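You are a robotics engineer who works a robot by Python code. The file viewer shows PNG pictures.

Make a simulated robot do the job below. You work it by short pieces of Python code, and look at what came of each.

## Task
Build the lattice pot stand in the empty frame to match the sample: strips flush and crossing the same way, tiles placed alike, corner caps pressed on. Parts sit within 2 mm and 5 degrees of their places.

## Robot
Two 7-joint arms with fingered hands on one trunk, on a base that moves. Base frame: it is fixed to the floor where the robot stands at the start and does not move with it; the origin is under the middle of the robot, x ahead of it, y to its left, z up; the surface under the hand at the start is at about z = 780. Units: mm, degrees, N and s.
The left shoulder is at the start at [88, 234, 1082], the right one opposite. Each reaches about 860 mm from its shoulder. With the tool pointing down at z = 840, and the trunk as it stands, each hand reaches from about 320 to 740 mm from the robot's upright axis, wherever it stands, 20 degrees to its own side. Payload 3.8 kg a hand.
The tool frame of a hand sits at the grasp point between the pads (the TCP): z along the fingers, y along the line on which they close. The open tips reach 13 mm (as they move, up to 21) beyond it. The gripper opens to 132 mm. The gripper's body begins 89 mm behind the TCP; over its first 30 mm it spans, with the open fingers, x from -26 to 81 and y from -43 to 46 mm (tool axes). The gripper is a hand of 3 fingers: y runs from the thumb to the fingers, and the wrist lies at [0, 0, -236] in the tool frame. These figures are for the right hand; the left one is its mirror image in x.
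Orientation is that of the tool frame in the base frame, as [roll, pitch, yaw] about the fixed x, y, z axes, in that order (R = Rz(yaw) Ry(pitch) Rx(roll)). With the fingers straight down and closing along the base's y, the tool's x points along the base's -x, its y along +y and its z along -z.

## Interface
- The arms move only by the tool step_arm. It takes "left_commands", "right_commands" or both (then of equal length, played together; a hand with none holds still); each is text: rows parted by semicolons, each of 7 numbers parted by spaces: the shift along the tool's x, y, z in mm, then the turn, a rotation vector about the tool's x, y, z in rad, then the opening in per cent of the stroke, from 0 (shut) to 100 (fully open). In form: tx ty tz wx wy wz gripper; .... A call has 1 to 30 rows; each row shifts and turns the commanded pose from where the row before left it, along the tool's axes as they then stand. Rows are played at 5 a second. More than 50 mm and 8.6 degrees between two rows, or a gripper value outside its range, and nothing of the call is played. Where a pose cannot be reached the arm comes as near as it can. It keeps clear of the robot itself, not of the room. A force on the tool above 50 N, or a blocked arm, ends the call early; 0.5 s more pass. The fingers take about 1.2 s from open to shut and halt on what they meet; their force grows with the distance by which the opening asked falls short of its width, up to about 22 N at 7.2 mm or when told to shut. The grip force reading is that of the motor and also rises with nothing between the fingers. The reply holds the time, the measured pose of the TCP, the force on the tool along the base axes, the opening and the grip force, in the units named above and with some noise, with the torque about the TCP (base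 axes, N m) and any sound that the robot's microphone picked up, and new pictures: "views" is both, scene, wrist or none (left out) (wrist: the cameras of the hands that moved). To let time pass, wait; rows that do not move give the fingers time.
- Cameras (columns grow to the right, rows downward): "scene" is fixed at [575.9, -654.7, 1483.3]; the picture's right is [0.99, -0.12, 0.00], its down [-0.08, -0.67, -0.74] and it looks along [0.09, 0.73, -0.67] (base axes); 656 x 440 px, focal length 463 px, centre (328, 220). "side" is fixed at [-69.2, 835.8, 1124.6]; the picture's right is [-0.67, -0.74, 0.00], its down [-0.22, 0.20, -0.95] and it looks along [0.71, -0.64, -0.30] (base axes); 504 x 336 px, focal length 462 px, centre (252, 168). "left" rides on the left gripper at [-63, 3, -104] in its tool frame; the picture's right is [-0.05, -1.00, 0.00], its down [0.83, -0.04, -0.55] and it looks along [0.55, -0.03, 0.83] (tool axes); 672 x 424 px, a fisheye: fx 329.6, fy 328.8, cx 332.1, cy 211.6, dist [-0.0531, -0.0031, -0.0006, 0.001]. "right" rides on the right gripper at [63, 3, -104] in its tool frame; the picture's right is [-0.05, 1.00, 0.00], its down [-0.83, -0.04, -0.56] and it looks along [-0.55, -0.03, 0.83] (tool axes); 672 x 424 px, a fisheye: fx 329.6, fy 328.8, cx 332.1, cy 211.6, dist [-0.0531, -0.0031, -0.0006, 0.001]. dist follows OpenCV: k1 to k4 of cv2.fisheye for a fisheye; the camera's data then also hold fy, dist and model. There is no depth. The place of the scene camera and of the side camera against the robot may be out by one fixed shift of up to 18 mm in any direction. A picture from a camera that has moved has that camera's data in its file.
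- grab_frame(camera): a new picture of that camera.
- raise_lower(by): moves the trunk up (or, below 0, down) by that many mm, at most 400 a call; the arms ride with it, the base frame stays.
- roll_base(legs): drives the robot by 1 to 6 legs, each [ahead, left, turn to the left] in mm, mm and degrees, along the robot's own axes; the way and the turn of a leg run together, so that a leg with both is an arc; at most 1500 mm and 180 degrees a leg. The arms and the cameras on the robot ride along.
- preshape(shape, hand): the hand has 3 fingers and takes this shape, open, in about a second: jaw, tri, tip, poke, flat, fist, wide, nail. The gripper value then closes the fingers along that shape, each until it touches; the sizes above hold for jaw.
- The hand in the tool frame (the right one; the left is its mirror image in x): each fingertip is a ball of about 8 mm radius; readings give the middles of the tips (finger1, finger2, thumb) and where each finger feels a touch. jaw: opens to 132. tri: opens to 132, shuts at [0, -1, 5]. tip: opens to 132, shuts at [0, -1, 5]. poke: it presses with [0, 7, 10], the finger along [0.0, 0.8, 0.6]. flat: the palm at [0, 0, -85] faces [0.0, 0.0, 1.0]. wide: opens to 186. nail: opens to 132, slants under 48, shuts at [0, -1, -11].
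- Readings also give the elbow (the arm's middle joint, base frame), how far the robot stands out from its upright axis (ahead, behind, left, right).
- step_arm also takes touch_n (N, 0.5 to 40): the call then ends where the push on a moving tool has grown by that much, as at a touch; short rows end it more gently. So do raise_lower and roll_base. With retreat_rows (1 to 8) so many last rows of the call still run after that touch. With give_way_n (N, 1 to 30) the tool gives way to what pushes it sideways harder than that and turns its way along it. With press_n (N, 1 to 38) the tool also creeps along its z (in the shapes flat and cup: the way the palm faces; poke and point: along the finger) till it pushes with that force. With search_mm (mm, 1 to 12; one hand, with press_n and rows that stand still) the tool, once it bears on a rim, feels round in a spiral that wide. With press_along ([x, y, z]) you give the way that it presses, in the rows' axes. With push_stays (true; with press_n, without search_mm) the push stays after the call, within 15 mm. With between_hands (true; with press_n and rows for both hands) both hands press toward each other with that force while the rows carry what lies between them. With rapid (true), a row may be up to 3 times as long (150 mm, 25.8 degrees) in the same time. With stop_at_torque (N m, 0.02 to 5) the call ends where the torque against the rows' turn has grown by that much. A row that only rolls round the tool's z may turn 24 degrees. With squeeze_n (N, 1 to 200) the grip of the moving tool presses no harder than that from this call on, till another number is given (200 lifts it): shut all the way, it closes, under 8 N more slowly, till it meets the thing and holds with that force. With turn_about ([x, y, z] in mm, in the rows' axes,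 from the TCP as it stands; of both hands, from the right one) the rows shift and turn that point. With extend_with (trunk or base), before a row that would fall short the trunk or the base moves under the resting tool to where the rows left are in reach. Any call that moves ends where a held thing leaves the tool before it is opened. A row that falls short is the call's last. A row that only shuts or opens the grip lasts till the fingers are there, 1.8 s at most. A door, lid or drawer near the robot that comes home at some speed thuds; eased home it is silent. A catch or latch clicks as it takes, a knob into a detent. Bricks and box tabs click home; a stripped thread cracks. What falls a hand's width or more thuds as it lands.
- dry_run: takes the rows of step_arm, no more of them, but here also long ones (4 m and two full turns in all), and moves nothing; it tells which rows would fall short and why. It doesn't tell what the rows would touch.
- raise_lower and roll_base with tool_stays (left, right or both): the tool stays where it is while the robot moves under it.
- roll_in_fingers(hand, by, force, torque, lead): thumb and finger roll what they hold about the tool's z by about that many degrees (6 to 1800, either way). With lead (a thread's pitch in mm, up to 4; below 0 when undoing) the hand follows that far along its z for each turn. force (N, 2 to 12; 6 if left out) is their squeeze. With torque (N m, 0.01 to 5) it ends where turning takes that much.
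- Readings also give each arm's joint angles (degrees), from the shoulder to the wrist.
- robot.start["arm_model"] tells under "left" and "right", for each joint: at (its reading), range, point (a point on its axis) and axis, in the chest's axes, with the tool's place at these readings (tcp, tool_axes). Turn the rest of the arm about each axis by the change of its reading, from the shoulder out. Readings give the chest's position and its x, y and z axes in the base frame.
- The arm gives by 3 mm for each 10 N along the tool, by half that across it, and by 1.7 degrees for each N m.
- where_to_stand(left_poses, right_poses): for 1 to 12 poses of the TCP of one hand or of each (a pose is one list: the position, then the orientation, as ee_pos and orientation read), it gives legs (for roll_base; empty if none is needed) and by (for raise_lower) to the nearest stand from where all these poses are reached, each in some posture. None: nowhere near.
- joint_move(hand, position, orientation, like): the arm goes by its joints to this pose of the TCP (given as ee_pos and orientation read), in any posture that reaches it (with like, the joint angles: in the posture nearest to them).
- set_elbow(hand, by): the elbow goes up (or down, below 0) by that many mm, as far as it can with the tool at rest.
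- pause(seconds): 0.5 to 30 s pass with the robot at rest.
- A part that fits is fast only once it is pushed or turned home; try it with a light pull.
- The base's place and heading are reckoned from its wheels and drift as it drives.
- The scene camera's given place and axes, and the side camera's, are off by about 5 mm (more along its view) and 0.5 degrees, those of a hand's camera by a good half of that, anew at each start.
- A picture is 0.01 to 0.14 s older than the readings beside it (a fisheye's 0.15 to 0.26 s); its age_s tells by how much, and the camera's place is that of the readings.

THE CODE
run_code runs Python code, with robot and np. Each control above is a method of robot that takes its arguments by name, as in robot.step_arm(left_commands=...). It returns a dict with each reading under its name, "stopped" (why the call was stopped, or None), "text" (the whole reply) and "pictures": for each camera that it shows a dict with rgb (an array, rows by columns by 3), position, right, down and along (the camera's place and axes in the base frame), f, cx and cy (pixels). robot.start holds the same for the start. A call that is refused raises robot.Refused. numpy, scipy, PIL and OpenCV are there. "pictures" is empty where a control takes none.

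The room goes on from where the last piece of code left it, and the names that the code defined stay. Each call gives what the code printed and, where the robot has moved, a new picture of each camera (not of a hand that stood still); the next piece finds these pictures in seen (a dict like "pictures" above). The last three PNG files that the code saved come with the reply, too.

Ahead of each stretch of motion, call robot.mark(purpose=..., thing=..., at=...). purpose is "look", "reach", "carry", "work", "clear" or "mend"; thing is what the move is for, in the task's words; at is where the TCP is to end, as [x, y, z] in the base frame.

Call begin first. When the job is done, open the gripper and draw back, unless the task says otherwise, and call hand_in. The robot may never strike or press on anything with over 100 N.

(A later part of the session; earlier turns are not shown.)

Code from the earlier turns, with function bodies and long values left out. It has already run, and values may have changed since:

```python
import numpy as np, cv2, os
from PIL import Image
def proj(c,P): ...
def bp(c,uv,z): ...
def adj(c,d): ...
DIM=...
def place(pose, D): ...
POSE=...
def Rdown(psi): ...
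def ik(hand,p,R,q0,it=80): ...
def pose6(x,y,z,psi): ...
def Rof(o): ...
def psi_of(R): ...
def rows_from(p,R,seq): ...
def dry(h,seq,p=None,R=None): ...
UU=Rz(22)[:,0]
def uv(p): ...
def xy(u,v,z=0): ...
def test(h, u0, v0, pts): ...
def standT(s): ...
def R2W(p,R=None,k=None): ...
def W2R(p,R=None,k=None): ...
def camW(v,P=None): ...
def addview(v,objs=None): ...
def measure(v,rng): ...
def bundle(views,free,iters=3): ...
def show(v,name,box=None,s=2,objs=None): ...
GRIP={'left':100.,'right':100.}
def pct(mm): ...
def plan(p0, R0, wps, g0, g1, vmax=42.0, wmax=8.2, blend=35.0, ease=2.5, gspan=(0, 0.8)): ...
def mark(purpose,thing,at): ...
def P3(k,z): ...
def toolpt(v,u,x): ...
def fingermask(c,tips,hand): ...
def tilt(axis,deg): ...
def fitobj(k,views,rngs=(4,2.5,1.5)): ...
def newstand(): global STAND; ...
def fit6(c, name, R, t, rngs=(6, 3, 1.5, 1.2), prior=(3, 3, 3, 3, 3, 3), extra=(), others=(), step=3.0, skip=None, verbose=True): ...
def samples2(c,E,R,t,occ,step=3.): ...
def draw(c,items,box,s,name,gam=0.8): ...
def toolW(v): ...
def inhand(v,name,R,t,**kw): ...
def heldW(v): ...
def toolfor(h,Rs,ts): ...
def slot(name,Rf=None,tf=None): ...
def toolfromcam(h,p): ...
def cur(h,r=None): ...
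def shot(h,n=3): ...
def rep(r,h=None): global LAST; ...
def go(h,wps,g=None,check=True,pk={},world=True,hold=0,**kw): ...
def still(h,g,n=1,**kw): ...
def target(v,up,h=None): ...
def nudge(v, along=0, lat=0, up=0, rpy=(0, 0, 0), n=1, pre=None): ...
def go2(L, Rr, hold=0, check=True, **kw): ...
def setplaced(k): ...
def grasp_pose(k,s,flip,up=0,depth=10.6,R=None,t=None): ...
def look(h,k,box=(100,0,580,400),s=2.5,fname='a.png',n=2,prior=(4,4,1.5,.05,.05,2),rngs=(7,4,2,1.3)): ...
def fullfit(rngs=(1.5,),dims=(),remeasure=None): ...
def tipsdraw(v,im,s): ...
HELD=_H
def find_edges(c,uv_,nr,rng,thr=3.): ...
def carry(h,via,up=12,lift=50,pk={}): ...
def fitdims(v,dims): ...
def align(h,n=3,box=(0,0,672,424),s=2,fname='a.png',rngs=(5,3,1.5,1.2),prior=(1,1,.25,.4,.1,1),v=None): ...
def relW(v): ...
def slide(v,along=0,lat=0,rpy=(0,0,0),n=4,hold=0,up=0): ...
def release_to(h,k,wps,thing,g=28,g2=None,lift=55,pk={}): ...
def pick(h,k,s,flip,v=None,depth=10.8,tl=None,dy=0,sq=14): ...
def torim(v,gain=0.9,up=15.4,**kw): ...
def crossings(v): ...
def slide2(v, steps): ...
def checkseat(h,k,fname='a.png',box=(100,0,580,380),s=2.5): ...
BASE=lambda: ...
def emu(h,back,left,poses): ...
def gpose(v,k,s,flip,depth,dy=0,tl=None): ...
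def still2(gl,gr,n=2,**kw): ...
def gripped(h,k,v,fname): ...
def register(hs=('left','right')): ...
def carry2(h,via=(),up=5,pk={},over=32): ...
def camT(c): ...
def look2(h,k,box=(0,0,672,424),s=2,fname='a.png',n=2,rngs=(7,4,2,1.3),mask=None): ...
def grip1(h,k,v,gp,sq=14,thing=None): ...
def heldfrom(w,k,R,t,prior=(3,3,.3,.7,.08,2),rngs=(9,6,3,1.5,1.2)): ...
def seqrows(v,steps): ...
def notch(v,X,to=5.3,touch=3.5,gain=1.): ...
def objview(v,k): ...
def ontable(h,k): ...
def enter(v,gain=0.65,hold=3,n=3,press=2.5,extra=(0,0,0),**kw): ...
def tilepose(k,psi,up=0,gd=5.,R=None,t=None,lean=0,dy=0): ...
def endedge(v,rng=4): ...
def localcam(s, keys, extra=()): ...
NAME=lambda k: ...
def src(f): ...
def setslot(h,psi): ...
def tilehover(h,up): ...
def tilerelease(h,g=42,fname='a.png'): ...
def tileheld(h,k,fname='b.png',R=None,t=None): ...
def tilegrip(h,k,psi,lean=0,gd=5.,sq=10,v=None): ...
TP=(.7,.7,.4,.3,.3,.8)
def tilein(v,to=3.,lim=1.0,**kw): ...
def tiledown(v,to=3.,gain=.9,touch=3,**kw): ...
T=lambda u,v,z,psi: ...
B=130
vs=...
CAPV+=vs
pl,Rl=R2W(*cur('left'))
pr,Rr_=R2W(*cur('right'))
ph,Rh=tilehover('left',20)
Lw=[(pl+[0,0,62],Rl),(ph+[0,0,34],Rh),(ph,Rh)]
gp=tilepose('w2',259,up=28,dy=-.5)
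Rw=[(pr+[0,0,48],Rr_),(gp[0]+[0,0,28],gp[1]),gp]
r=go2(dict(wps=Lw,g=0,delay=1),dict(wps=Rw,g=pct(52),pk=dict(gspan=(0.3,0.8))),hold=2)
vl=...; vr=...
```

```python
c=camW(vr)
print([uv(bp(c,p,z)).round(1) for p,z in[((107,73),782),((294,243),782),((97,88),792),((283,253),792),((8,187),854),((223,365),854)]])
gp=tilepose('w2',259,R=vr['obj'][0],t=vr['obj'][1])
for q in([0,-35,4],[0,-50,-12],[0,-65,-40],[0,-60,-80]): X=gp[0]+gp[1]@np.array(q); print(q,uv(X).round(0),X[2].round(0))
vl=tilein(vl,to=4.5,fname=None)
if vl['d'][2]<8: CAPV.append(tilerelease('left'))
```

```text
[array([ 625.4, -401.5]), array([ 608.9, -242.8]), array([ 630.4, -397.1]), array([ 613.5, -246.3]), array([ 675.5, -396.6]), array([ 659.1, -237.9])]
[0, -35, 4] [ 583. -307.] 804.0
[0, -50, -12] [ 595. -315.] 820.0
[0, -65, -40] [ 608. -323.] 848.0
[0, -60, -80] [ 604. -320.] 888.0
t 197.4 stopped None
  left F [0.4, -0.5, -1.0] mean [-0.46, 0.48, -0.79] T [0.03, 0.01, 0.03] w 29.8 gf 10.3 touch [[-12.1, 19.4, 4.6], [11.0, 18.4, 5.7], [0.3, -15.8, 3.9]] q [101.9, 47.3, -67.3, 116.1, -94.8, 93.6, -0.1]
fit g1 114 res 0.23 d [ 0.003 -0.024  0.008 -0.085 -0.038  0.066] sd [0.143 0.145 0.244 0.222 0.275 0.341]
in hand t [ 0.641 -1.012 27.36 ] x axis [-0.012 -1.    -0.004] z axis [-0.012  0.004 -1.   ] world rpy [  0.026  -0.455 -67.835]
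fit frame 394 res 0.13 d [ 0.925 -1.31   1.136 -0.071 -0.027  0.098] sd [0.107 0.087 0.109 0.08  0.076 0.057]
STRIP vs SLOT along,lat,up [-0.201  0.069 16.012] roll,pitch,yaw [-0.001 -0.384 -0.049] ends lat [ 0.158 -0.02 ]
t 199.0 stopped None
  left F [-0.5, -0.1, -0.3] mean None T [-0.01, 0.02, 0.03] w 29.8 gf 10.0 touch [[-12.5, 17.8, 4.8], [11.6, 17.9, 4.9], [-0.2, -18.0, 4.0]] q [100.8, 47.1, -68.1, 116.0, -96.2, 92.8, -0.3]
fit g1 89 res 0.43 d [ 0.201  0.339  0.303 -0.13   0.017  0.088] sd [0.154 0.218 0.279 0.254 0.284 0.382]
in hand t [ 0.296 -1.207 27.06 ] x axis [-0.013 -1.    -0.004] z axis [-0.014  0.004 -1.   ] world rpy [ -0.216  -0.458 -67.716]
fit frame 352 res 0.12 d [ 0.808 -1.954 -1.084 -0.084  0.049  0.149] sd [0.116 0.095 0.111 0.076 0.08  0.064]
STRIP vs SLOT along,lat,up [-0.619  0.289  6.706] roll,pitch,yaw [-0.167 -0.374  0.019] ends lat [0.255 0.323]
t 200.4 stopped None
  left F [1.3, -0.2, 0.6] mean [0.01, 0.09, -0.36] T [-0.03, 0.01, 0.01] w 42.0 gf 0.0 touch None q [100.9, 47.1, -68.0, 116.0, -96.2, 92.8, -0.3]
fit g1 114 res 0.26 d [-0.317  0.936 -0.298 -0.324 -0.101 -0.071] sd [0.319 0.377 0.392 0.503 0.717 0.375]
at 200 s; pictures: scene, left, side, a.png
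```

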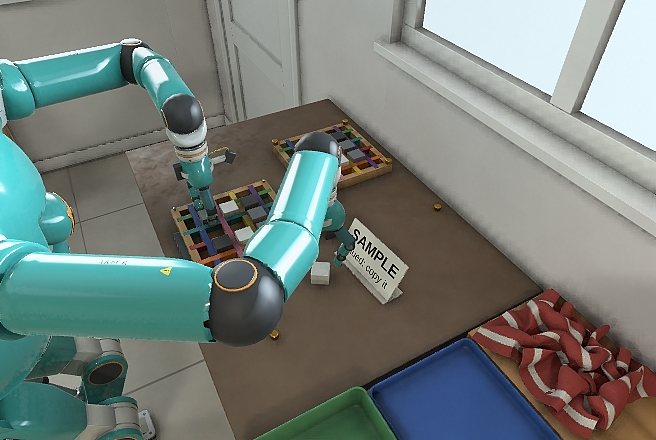

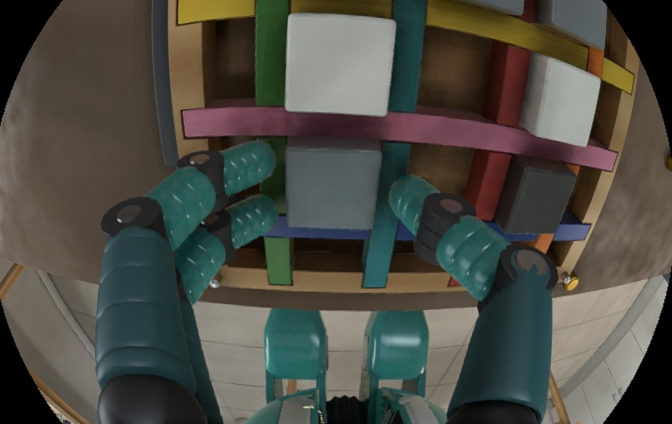

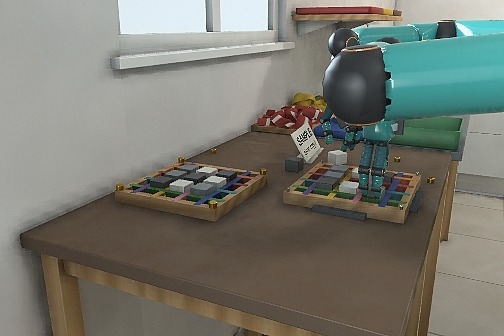

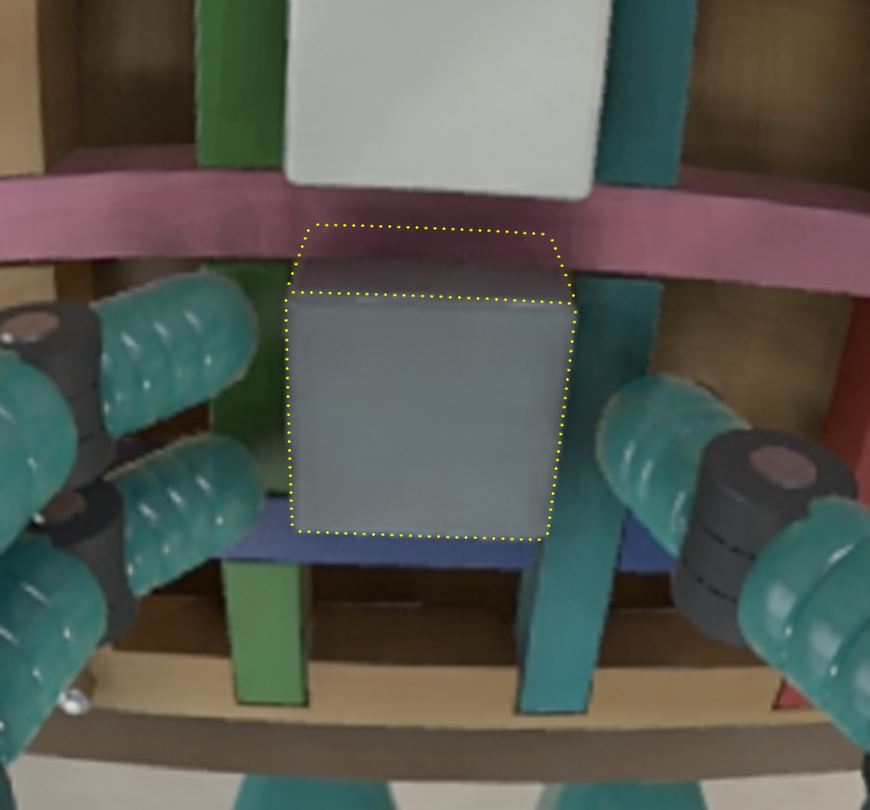

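```python
ur=tilegrip('right','w2',259,v=vr); print(ur is not None)
if ur is not None:
    print(setslot('right',292))
    pl,Rl=R2W(*cur('left')); pr,Rr_=R2W(*cur('right'))
    ph,Rh=tilehover('right',20)
    Rw=[(pr+[0,0,66],Rr_),(ph+[0,0,36],Rh),(ph,Rh)]
    Lw=[(pl+[0,0,52],Rl),(xy(400,200,895),Rl)]
    mark('carry','white tile',tilehover('right',4)[0])
    r=go2(dict(wps=Lw,g=GRIP['left']),dict(wps=Rw,g=0,delay=1),hold=2)
    if r is not None: vr=align('right',prior=TP,fname='a.png')
```

```text
tile moved [ 1. -0.]
t 201.8 stopped None
  right F [-0.6, 0.1, 0.1] mean None T [0.03, 0.02, -0.01] w 50.6 gf 0.0 touch None q [99.4, 61.1, -70.5, 90.5, 88.0, -86.2, -95.2]
  rows 3 uvz [ 553.1 -288.   807.9] psi 259.1 err [-0.68 -0.51 -0.1 ] [-0.11 -0.05 -0.04]
t 203.4 stopped None
  right F [-0.2, 0.8, -0.1] mean [-0.18, -0.03, -0.09] T [-0.01, -0.01, 0.0] w 30.2 gf 9.9 touch [[12.0, 16.5, 4.8], [-10.8, 15.9, 5.1], [-0.5, -18.5, 4.1]] q [99.3, 61.2, -70.5, 90.6, 88.0, -86.2, -95.2]
fit w2 107 res 0.29 d [ 1.085  0.492 -0.954  0.371  0.    -0.411] sd [0.169 0.198 0.349 0.224 0.286 0.387]
held [-1.424 -0.058 27.327]
True
(-1, 0, 0)
t 206.1 stopped None
  left F [0.1, 0.7, 0.0] mean [-0.1, 0.51, 0.14] T [0.01, 0.01, 0.02] w 42.1 gf 0.0 touch None q [90.4, 93.2, -53.3, 127.2, -79.6, 89.6, -32.4]
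  right F [0.1, -0.2, -0.9] mean [-0.16, 0.25, -1.03] T [0.01, 0.01, 0.03] w 30.3 gf 10.5 touch [[11.9, 16.4, 5.5], [-10.8, 16.5, 4.7], [-0.3, -17.8, 4.7]] q [109.1, 39.9, -72.4, 109.6, 88.3, -91.1, -86.7]
  rows {'left': 9, 'right': 11}
fit w2 97 res 0.22 d [0.017 0.122 0.118 0.221 0.007 0.078] sd [0.178 0.161 0.281 0.223 0.285 0.371]
in hand t [-1.545 -0.076 27.209] x axis [ 0.006 -1.     0.001] z axis [ 0.014 -0.001 -1.   ] world rpy [ 0.375  0.038 21.92 ]
fit frame 447 res 0.14 d [ 0.913  0.097  1.715 -0.015 -0.028  0.155] sd [0.074 0.106 0.091 0.06  0.083 0.047]
STRIP vs SLOT along,lat,up [-0.664  1.101 20.236] roll,pitch,yaw [ 0.389  0.066 -0.352] ends lat [1.739 0.462]
at 206 s; pictures: scene, right, left, side, b.png, a.png
```

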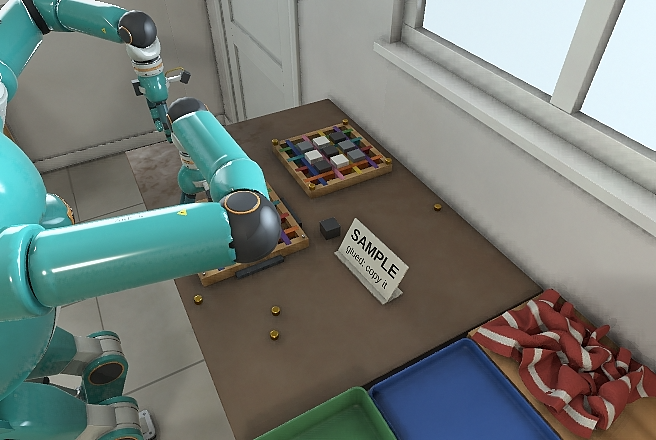

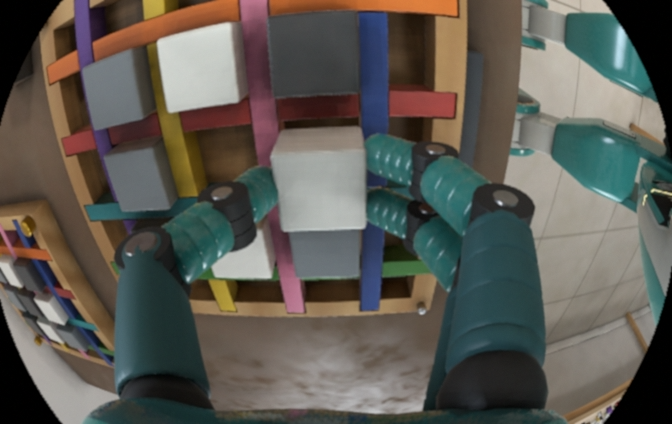

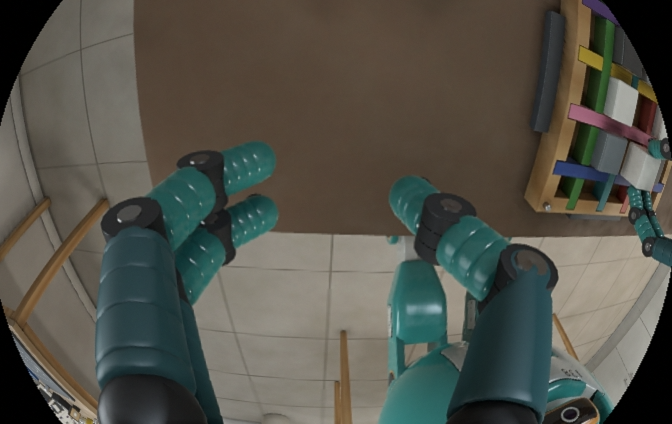

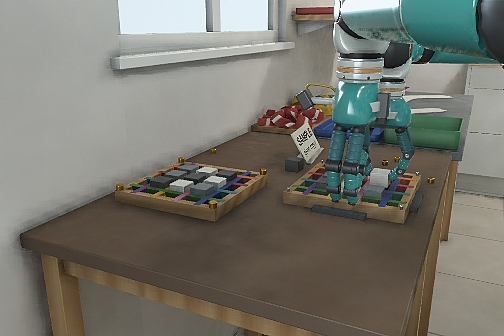

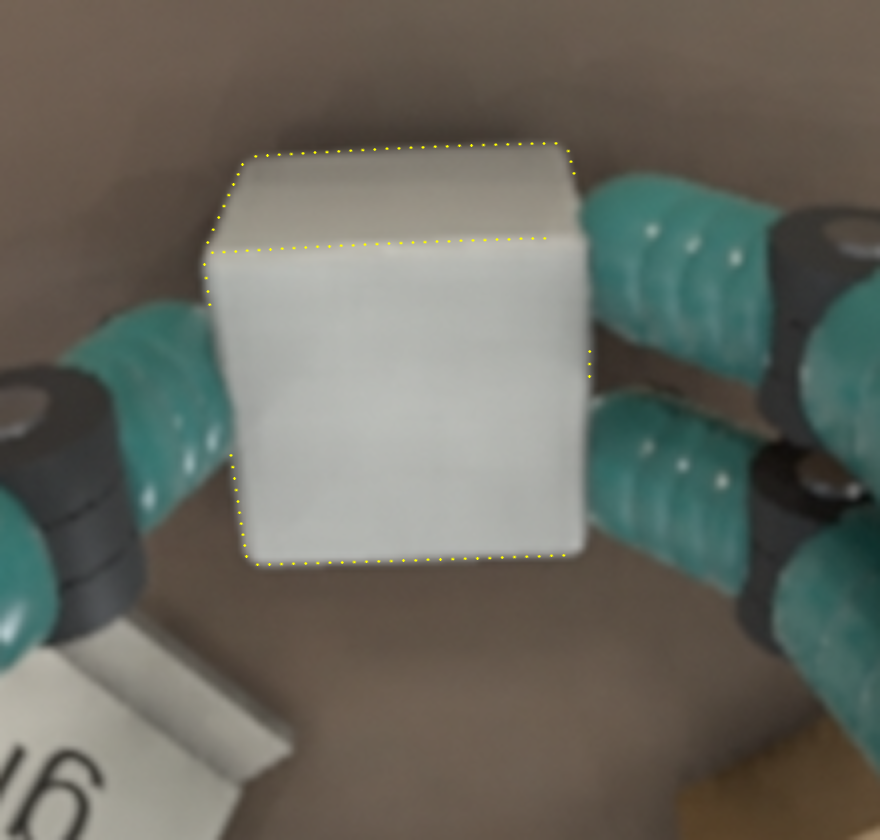

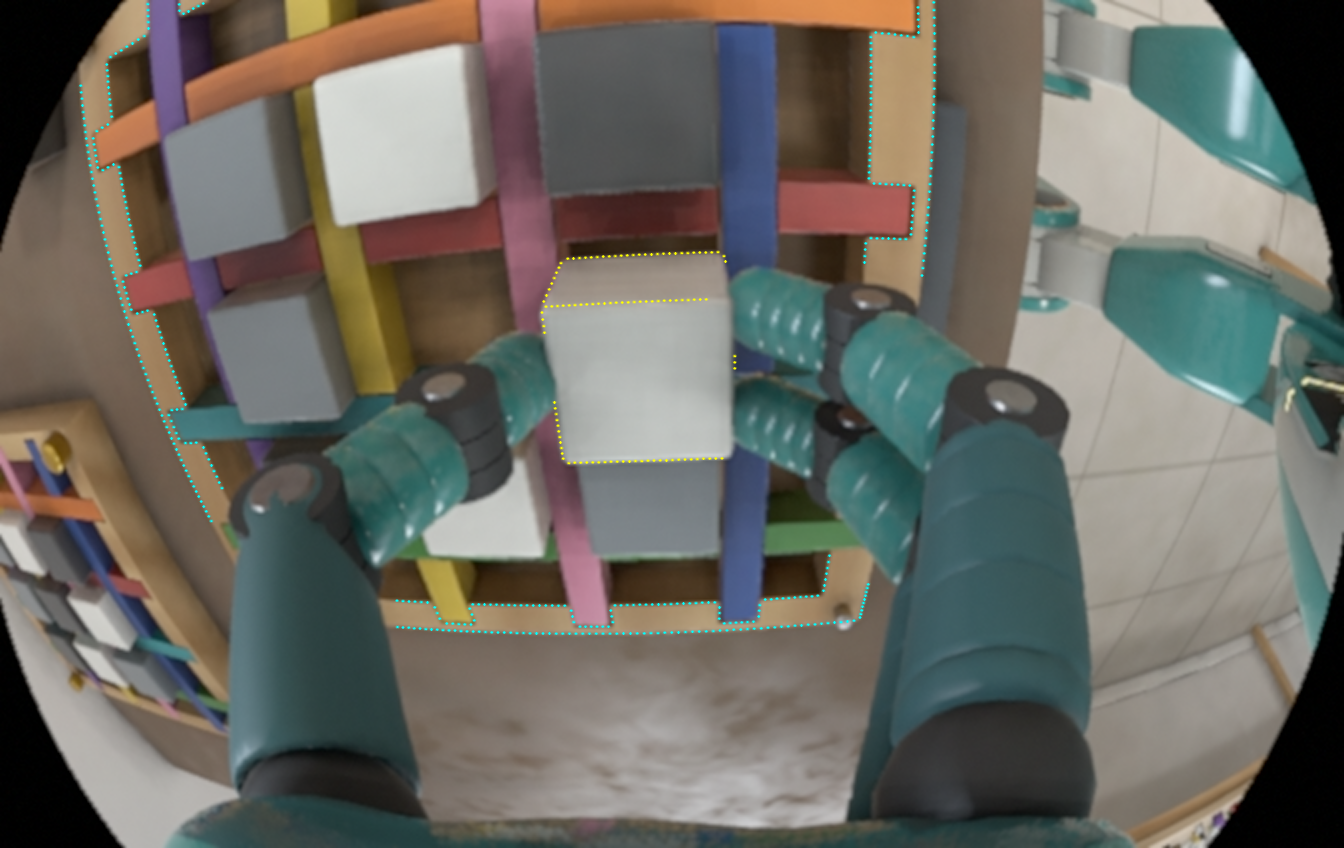

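```python
vr=tilein(vr,to=4.5,lim=1.2,fname=None)
if vr['d'][2]<8:
    tilerelease('right')
    pr,Rr_=R2W(*cur('right')); gp=tilepose('d1',289,up=26,gd=4,dy=-.5)
    mark('reach','dark tile',gp[0]-[0,0,26])
    r=go('right',[(pr+[0,0,45],Rr_),(gp[0]+[0,0,30],gp[1]),gp],g=pct(52),pk=dict(gspan=(0.3,0.8)),hold=2)
    if r is not None:
        vr=look2('right','d1',fname='b.png'); print(vr['obj'][1][:2]-POSE['d1'][:2],psi_of(vr['obj'][0]))
```

```text
t 207.9 stopped None
  right F [-0.6, -0.1, -0.9] mean None T [-0.01, 0.01, 0.03] w 30.3 gf 10.4 touch [[12.2, 16.7, 5.0], [-11.3, 16.7, 5.3], [0.1, -17.7, 4.2]] q [107.5, 39.7, -73.5, 109.5, 86.4, -90.0, -87.6]
fit w2 78 res 0.28 d [-0.122 -0.009  0.148  0.106  0.002  0.122] sd [0.18  0.225 0.308 0.252 0.286 0.394]
in hand t [-1.534  0.046 27.06 ] x axis [ 0.004 -1.     0.001] z axis [ 0.016 -0.001 -1.   ] world rpy [ 0.514  0.022 22.557]
fit frame 370 res 0.12 d [ 1.089 -0.994 -0.831  0.003 -0.031  0.164] sd [0.088 0.138 0.098 0.062 0.087 0.062]
STRIP vs SLOT along,lat,up [ 0.448 -0.339  6.271] roll,pitch,yaw [0.512 0.052 0.277] ends lat [-0.842  0.164]
t 209.3 stopped None
  right F [-0.7, -0.1, -0.1] mean [0.13, 0.08, -0.15] T [-0.01, 0.0, 0.05] w 40.2 gf 0.0 touch None q [107.6, 39.8, -73.4, 109.5, 86.4, -90.1, -87.6]
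fit w2 113 res 0.21 d [ 0.521 -0.331  0.207  0.62   0.263  0.009] sd [0.322 0.395 0.413 0.521 0.722 0.372]
t 211.7 stopped None
  right F [0.3, -0.2, -0.7] mean [0.18, -0.2, -0.2] T [0.02, 0.0, 0.0] w 50.1 gf 0.0 touch None q [110.4, 38.6, -72.7, 59.6, 88.9, -89.9, -132.2]
  rows 11 uvz [ 629.3 -184.5  836. ] psi 289.4 err [-0.32  0.9   2.14] [0.   0.09 0.15]
fit d1 120 res 0.23 d [ 0.058  0.25  -0.069 -0.004  0.     0.349] sd [0.102 0.128 0.257 0.05  0.05  0.375]
jit [ 1.335 -0.884  0.735  0.009 -0.013  0.17 ] [0.27]
[1.226 1.006] 19.72427796785584
at 212 s; pictures: scene, right, side, a.png, b.png
```

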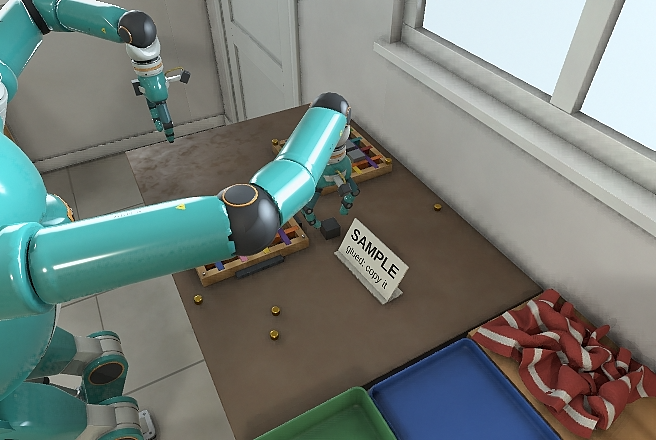

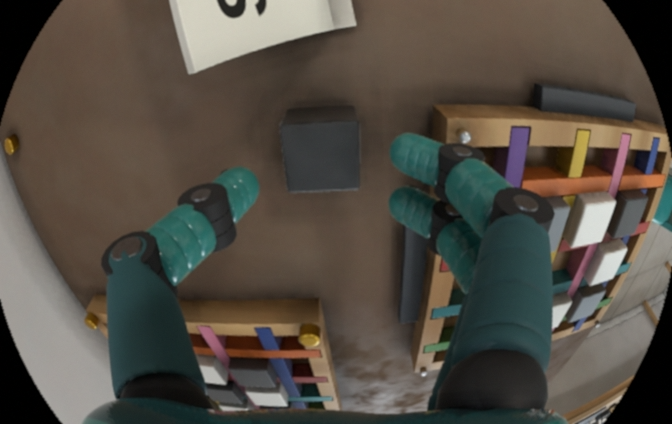

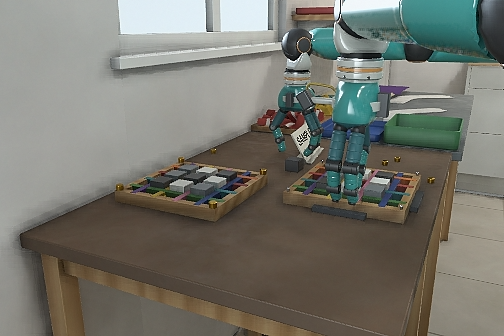

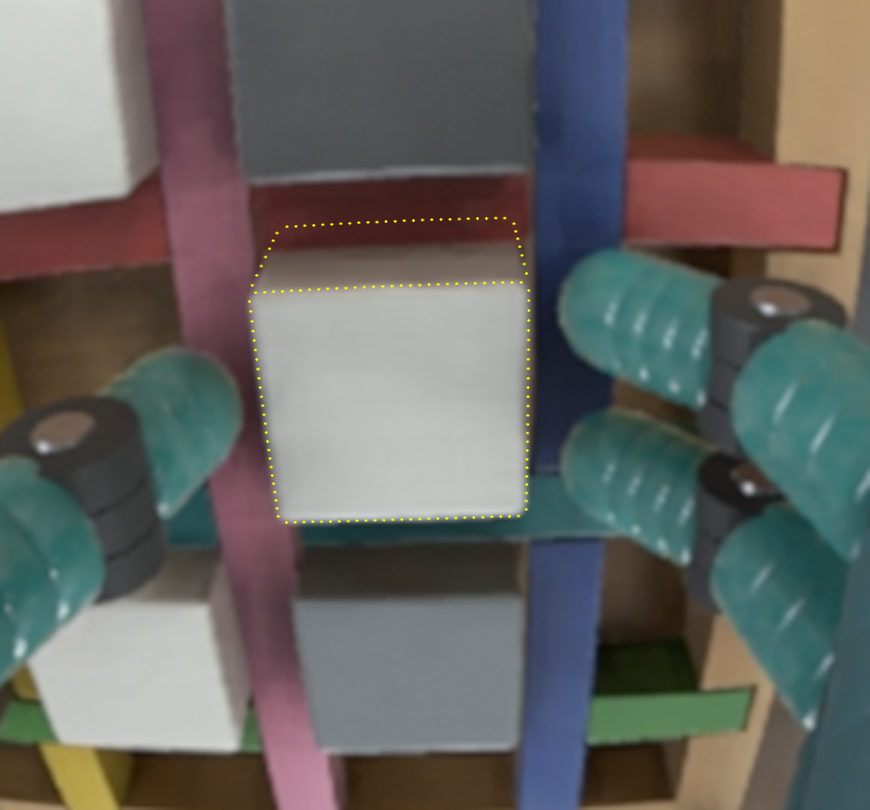

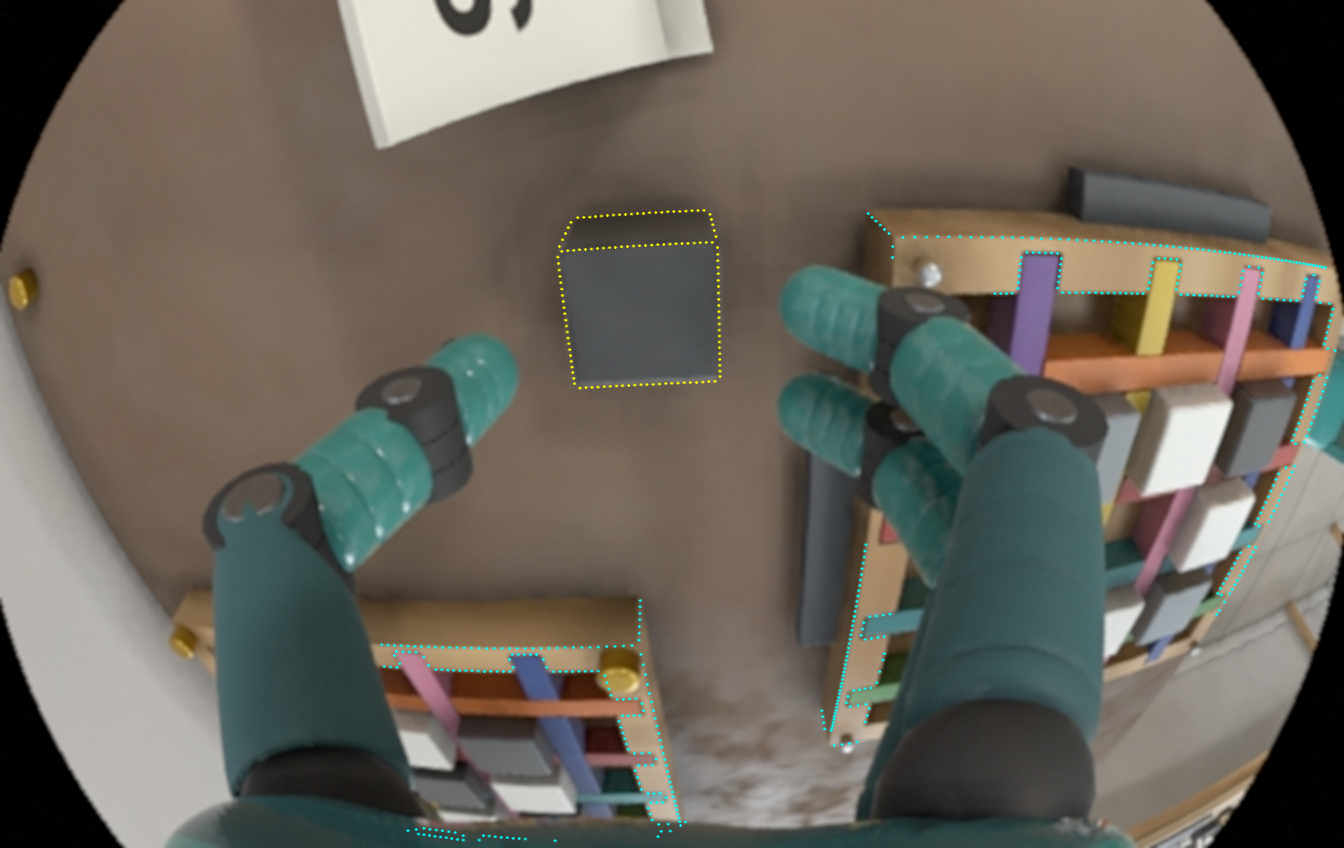

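```python
CAPV.append(vr)
ur=tilegrip('right','d1',289,gd=4,v=vr); print(ur is not None); CAPV.append(ur)
if ur is not None and HELD['right'][2][2]<30:
    print(setslot('right',292))
    pr,Rr_=R2W(*cur('right')); ph,Rh=tilehover('right',21)
    mark('carry','dark tile',tilehover('right',11)[0])
    r=go('right',[(pr+[0,0,66],Rr_),(ph+[0,0,36],Rh),(ph,Rh)],hold=2)
    if r is not None: vr=align('right',prior=TP,fname='a.png')
```

```text
tile moved [1.2 1. ]
t 213.3 stopped None
  right F [-0.3, 0.2, 0.1] mean None T [0.02, -0.01, -0.02] w 50.1 gf 0.0 touch None q [107.9, 37.8, -73.0, 59.2, 87.4, -87.5, -132.5]
  rows 3 uvz [ 629.2 -185.7  806.5] psi 289.3 err [-1.17 -1.29 -2.41] [-0.12  0.16 -0.45]
t 214.8 stopped None
  right F [0.5, 0.3, -0.2] mean [0.0, 0.08, 0.09] T [-0.02, -0.04, 0.02] w 30.9 gf 10.1 touch [[11.9, 17.9, 5.3], [-11.0, 18.1, 5.7], [0.1, -18.1, 3.6]] q [107.9, 37.8, -73.0, 59.2, 87.4, -87.5, -132.5]
fit d1 107 res 0.26 d [-0.026 -0.395 -0.9   -0.158  0.009  0.307] sd [0.171 0.192 0.35  0.218 0.287 0.379]
held [-0.522  0.952 26.055]
True
(0, 0, 0)
t 217.1 stopped None
  right F [-0.1, 0.2, -0.4] mean [-0.11, 0.0, -0.72] T [0.02, 0.0, 0.0] w 31.1 gf 9.7 touch [[12.2, 18.7, 5.3], [-11.3, 18.6, 4.9], [-0.2, -17.1, 3.9]] q [108.2, 39.1, -71.9, 99.7, 87.5, -90.7, -96.0]
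  rows 11 uvz [456.4 -86.8 834.5] psi 292.0 err [-0.77 -0.73 -0.81] [ 0.21 -0.16  0.22]
fit d1 87 res 0.24 d [ 0.228 -0.581 -0.256  0.059  0.039 -0.297] sd [0.169 0.226 0.292 0.253 0.285 0.371]
in hand t [ 0.058  0.72  26.309] x axis [-0.    -1.    -0.004] z axis [-0.     0.004 -1.   ] world rpy [ 0.198 -0.189 22.04 ]
fit frame 386 res 0.11 d [-0.219 -0.191 -1.207 -0.003  0.039  0.119] sd [0.103 0.119 0.074 0.056 0.095 0.06 ]
STRIP vs SLOT along,lat,up [-0.463 -0.713 21.135] roll,pitch,yaw [ 0.201 -0.228 -0.195] ends lat [-0.359 -1.067]
at 217 s; pictures: scene, right, side, b.png, a.png
```

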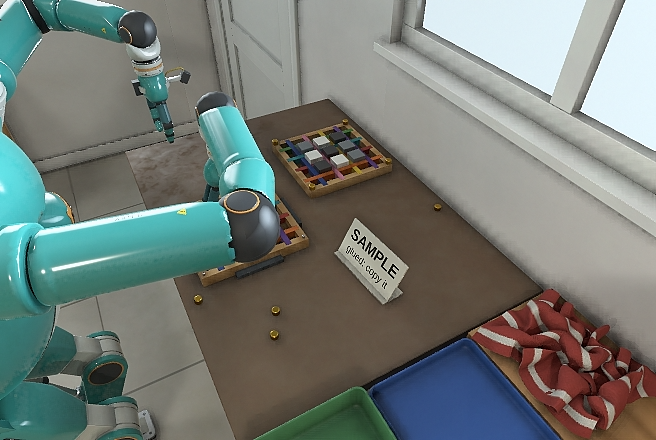

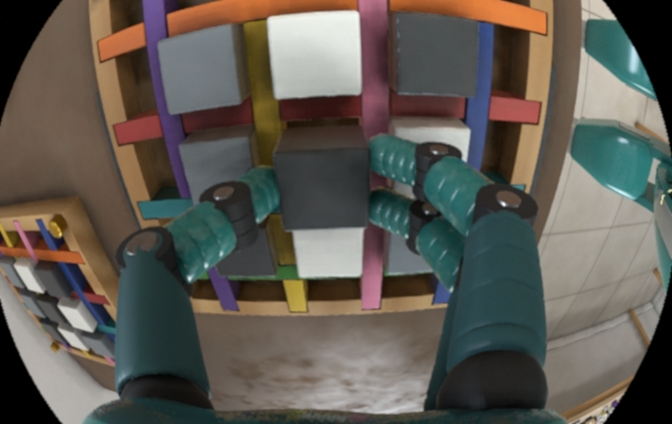

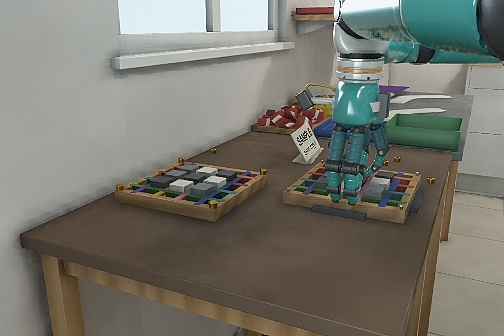

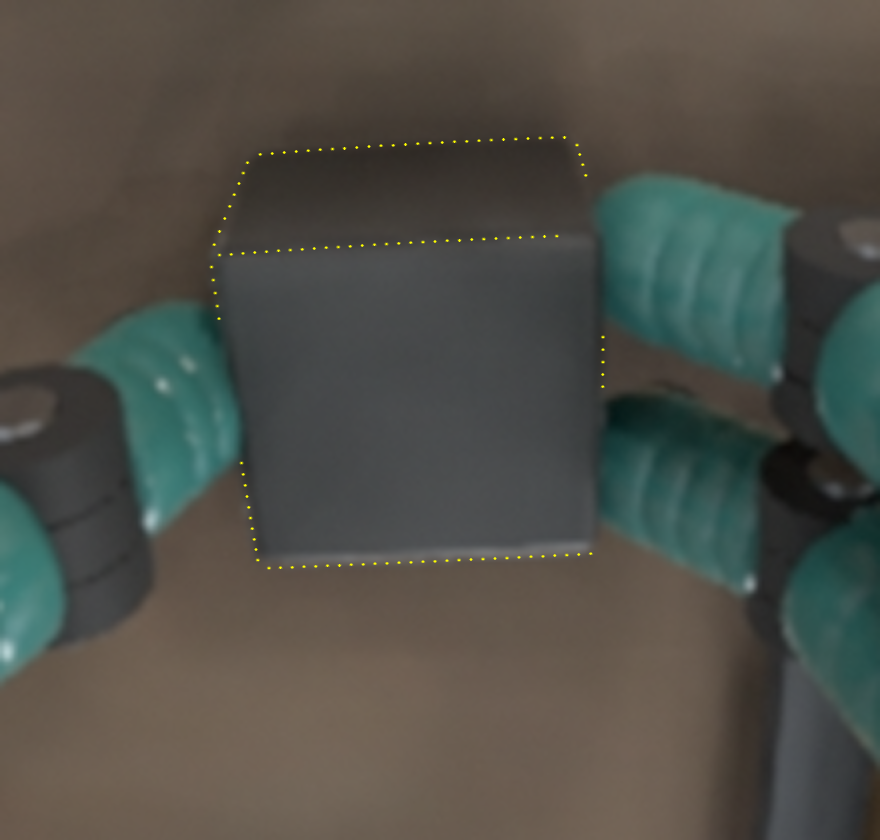

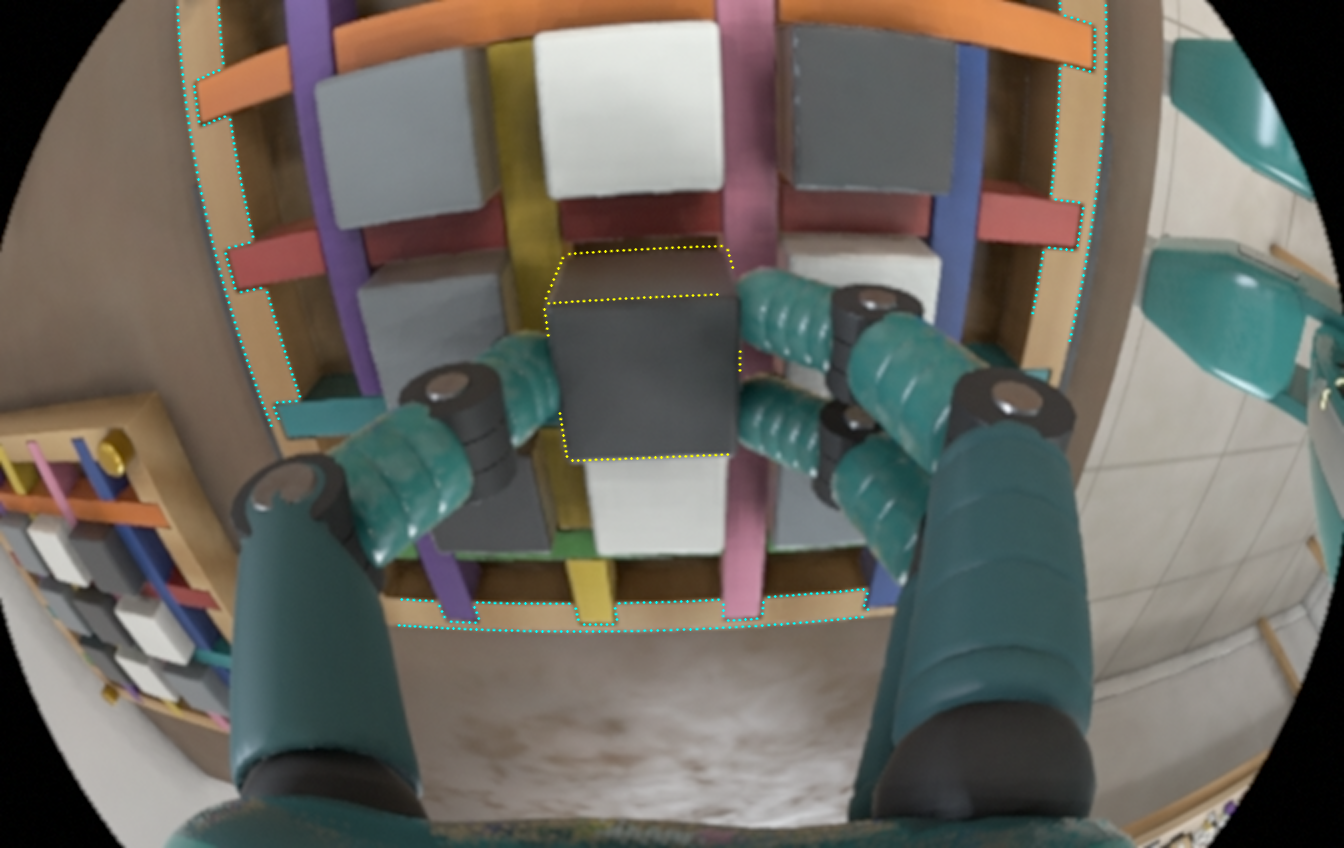

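```python
vr=tiledown(vr,to=11.3,gain=.8,touch=2.5,box=(150,20,520,320),s=3)
```

```text
t 218.9 stopped stopped in row 6 (right hand): the force on the tool changed by as much as was asked; the commanded pose now lies on the row's line, as far along as the tool got
  right F [-0.3, -0.4, 1.5] mean None T [0.02, 0.07, -0.03] w 31.5 gf 10.2 touch [[11.5, 17.8, 5.2], [-10.9, 18.0, 4.8], [-0.4, -17.4, 3.7]] q [107.6, 38.8, -72.2, 99.4, 86.8, -90.1, -96.2]
fit d1 109 res 0.20 d [ 0.006 -0.152 -0.036  0.067  0.021 -0.   ] sd [0.161 0.158 0.26  0.212 0.282 0.34 ]
in hand t [ 0.209  0.714 26.345] x axis [-0.    -1.    -0.003] z axis [ 0.001  0.003 -1.   ] world rpy [ 0.345 -0.293 22.038]
fit frame 394 res 0.10 d [ 1.933 -1.143 -0.659  0.03  -0.078  0.093] sd [0.108 0.128 0.068 0.055 0.092 0.061]
STRIP vs SLOT along,lat,up [-0.215 -0.234 12.744] roll,pitch,yaw [ 0.315 -0.216 -0.171] ends lat [ 0.075 -0.544]
at 219 s; pictures: scene, right, side, a.png
```

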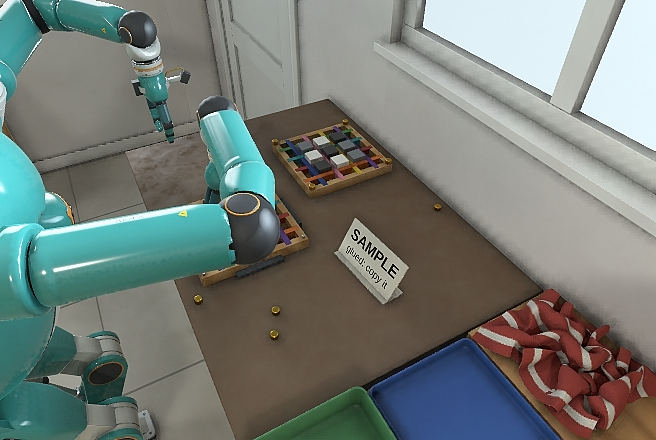

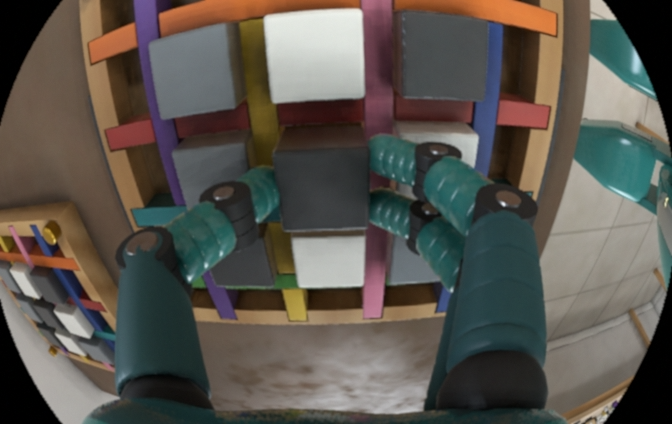

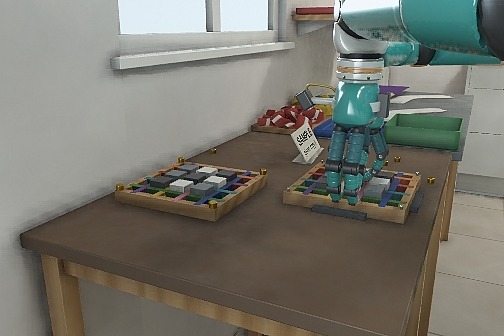

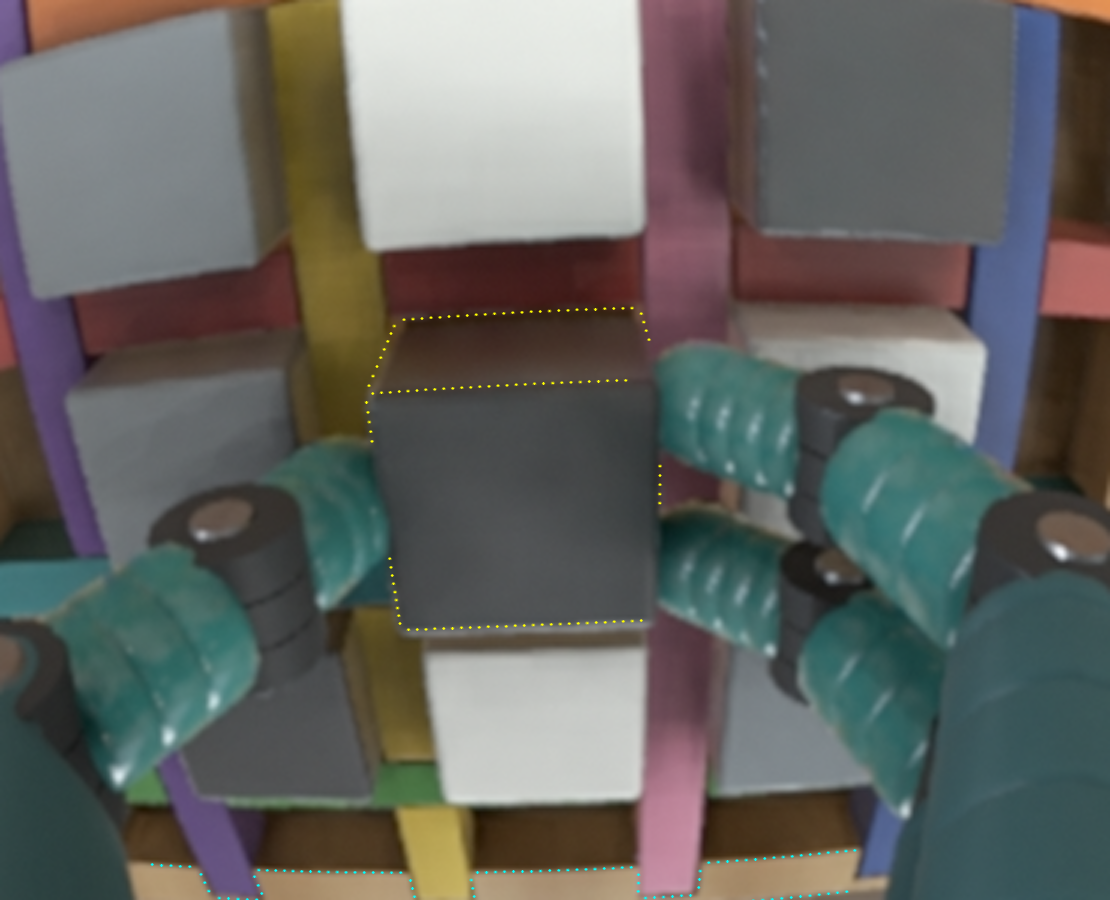

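```python
v=tilerelease('right',g=39); CAPV.append(v)
```

```text
t 220.3 stopped None
  right F [-0.1, -0.3, 0.5] mean [-0.05, -0.16, 0.77] T [-0.01, 0.02, -0.01] w 38.8 gf 0.0 touch [None, None, [-5.7, -30.3, 13.0]] q [107.6, 38.8, -72.3, 99.4, 86.7, -90.1, -96.2]
fit d1 107 res 0.22 d [ 0.458  0.525  0.685 -0.302 -0.087  0.261] sd [0.322 0.421 0.471 0.533 0.722 0.431]
at 220 s; pictures: scene, right, side, a.png
```

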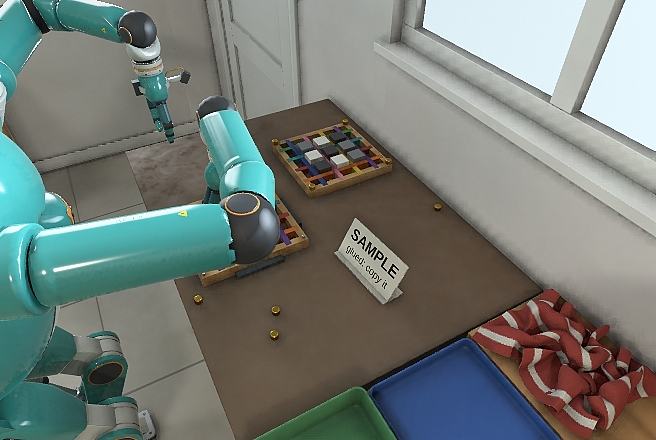

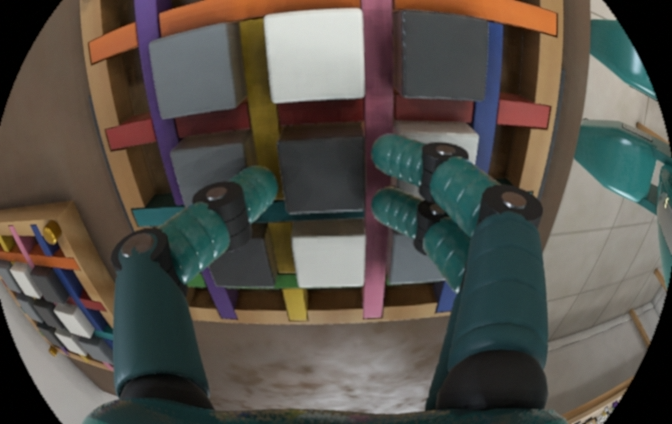

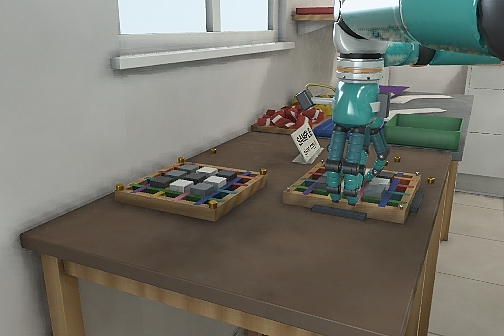

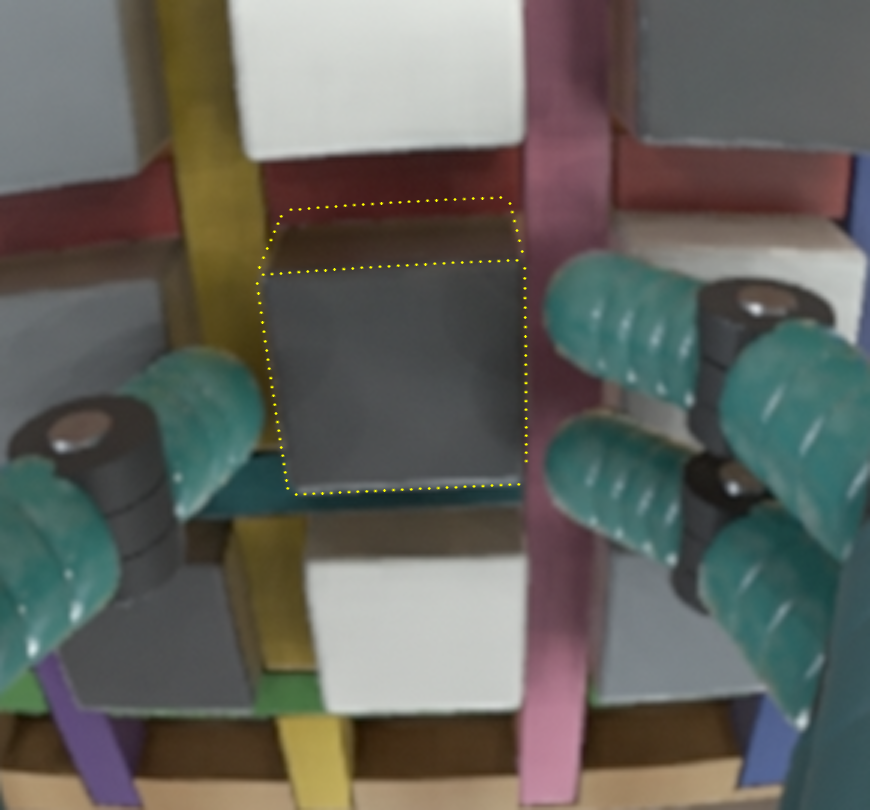

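```python
CAPS={'cap1':xy(323,-230,DIM['z0']),'cap2':xy(440,-323,DIM['z0']),'cap3':xy(417,-368,DIM['z0']),'cap4':xy(881,-234,DIM['z0'])}
def pinpos(i,j,Rf=None,tf=None,key='frame'):
    if Rf is None: Rf,tf=place(POSE[key],DIM)
    return tf+Rf@np.array([i*DIM['ps']/2,j*DIM['ps']/2,DIM['fh']])
PTS={**CAPS,**{'pin%+d%+d'%(i,j):pinpos(i,j) for i in(-1,1) for j in(-1,1)},**{'scap%+d%+d'%(i,j):pinpos(i,j,key='sample') for i in(-1,1) for j in(-1,1)}}
CAPV=[v for v in CAPV if v is not None]
best={}
for n,v in enumerate(CAPV):
    c=camW(v)
    for k,X in PTS.items():
        u=proj(c,(X+[0,0,5])[None])[0]; d=np.linalg.norm(X-camT(c)[1])
        if 15<u[0]<657 and 15<u[1]<409 and not v['mask'][int(u[1]),int(u[0])] and (X-camT(c)[1])@np.array(c['along'])>0.4*d: best.setdefault(k,[]).append((round(d),n,u.round(0)))
tiles=[]
for k in best:
    L=sorted(best[k],key=lambda a:a[0])[:4]; print(k,[(d,n) for d,n,u in L]); row=[]
    for d,n,u in L:
        im=cv2.getRectSubPix(CAPV[n]['rgb'],(48,48),tuple(map(float,u))); im=cv2.resize(im,None,fx=4,fy=4,interpolation=cv2.INTER_CUBIC); cv2.putText(im,'%s %d'%(k,n),(2,12),0,.45,(255,255,255),1); row.append(im)
    row+=[np.zeros((192,192,3),np.uint8)]*(4-len(row)); tiles.append(np.hstack(row))
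if len(tiles)%2: tiles.append(tiles[0]*0)
Image.fromarray(np.hstack([np.vstack(tiles[:len(tiles)//2]),np.vstack(tiles[len(tiles)//2:])])).save('a.png')
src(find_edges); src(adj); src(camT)
```

```text
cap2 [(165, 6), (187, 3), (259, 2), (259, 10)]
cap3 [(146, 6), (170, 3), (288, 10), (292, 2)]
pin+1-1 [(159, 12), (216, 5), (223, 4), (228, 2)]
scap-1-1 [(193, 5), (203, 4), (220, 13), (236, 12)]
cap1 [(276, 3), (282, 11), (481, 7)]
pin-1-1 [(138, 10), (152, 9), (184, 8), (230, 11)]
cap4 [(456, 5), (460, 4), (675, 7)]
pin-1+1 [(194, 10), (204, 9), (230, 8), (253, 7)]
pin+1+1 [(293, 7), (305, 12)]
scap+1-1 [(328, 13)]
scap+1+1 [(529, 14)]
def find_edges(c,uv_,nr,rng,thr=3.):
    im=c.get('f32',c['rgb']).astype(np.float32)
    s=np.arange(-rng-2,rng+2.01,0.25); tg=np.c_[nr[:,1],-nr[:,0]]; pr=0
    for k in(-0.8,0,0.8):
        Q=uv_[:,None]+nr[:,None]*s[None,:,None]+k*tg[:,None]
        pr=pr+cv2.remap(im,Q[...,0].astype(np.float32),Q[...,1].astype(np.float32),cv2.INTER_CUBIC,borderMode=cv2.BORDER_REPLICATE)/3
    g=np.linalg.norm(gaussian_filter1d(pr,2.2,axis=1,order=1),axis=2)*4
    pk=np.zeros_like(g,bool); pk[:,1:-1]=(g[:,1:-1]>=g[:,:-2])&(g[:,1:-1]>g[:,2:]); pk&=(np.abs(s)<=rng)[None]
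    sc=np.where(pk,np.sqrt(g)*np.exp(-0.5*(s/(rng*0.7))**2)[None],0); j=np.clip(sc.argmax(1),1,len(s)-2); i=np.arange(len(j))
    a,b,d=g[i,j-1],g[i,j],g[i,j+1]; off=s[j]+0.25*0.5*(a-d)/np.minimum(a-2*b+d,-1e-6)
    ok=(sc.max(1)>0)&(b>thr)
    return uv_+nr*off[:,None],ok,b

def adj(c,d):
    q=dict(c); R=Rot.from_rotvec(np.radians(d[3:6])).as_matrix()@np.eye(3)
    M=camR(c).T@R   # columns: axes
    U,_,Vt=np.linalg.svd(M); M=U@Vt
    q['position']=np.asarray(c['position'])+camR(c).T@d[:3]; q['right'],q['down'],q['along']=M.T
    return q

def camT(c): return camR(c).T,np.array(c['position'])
at 220 s; pictures: a.png
```

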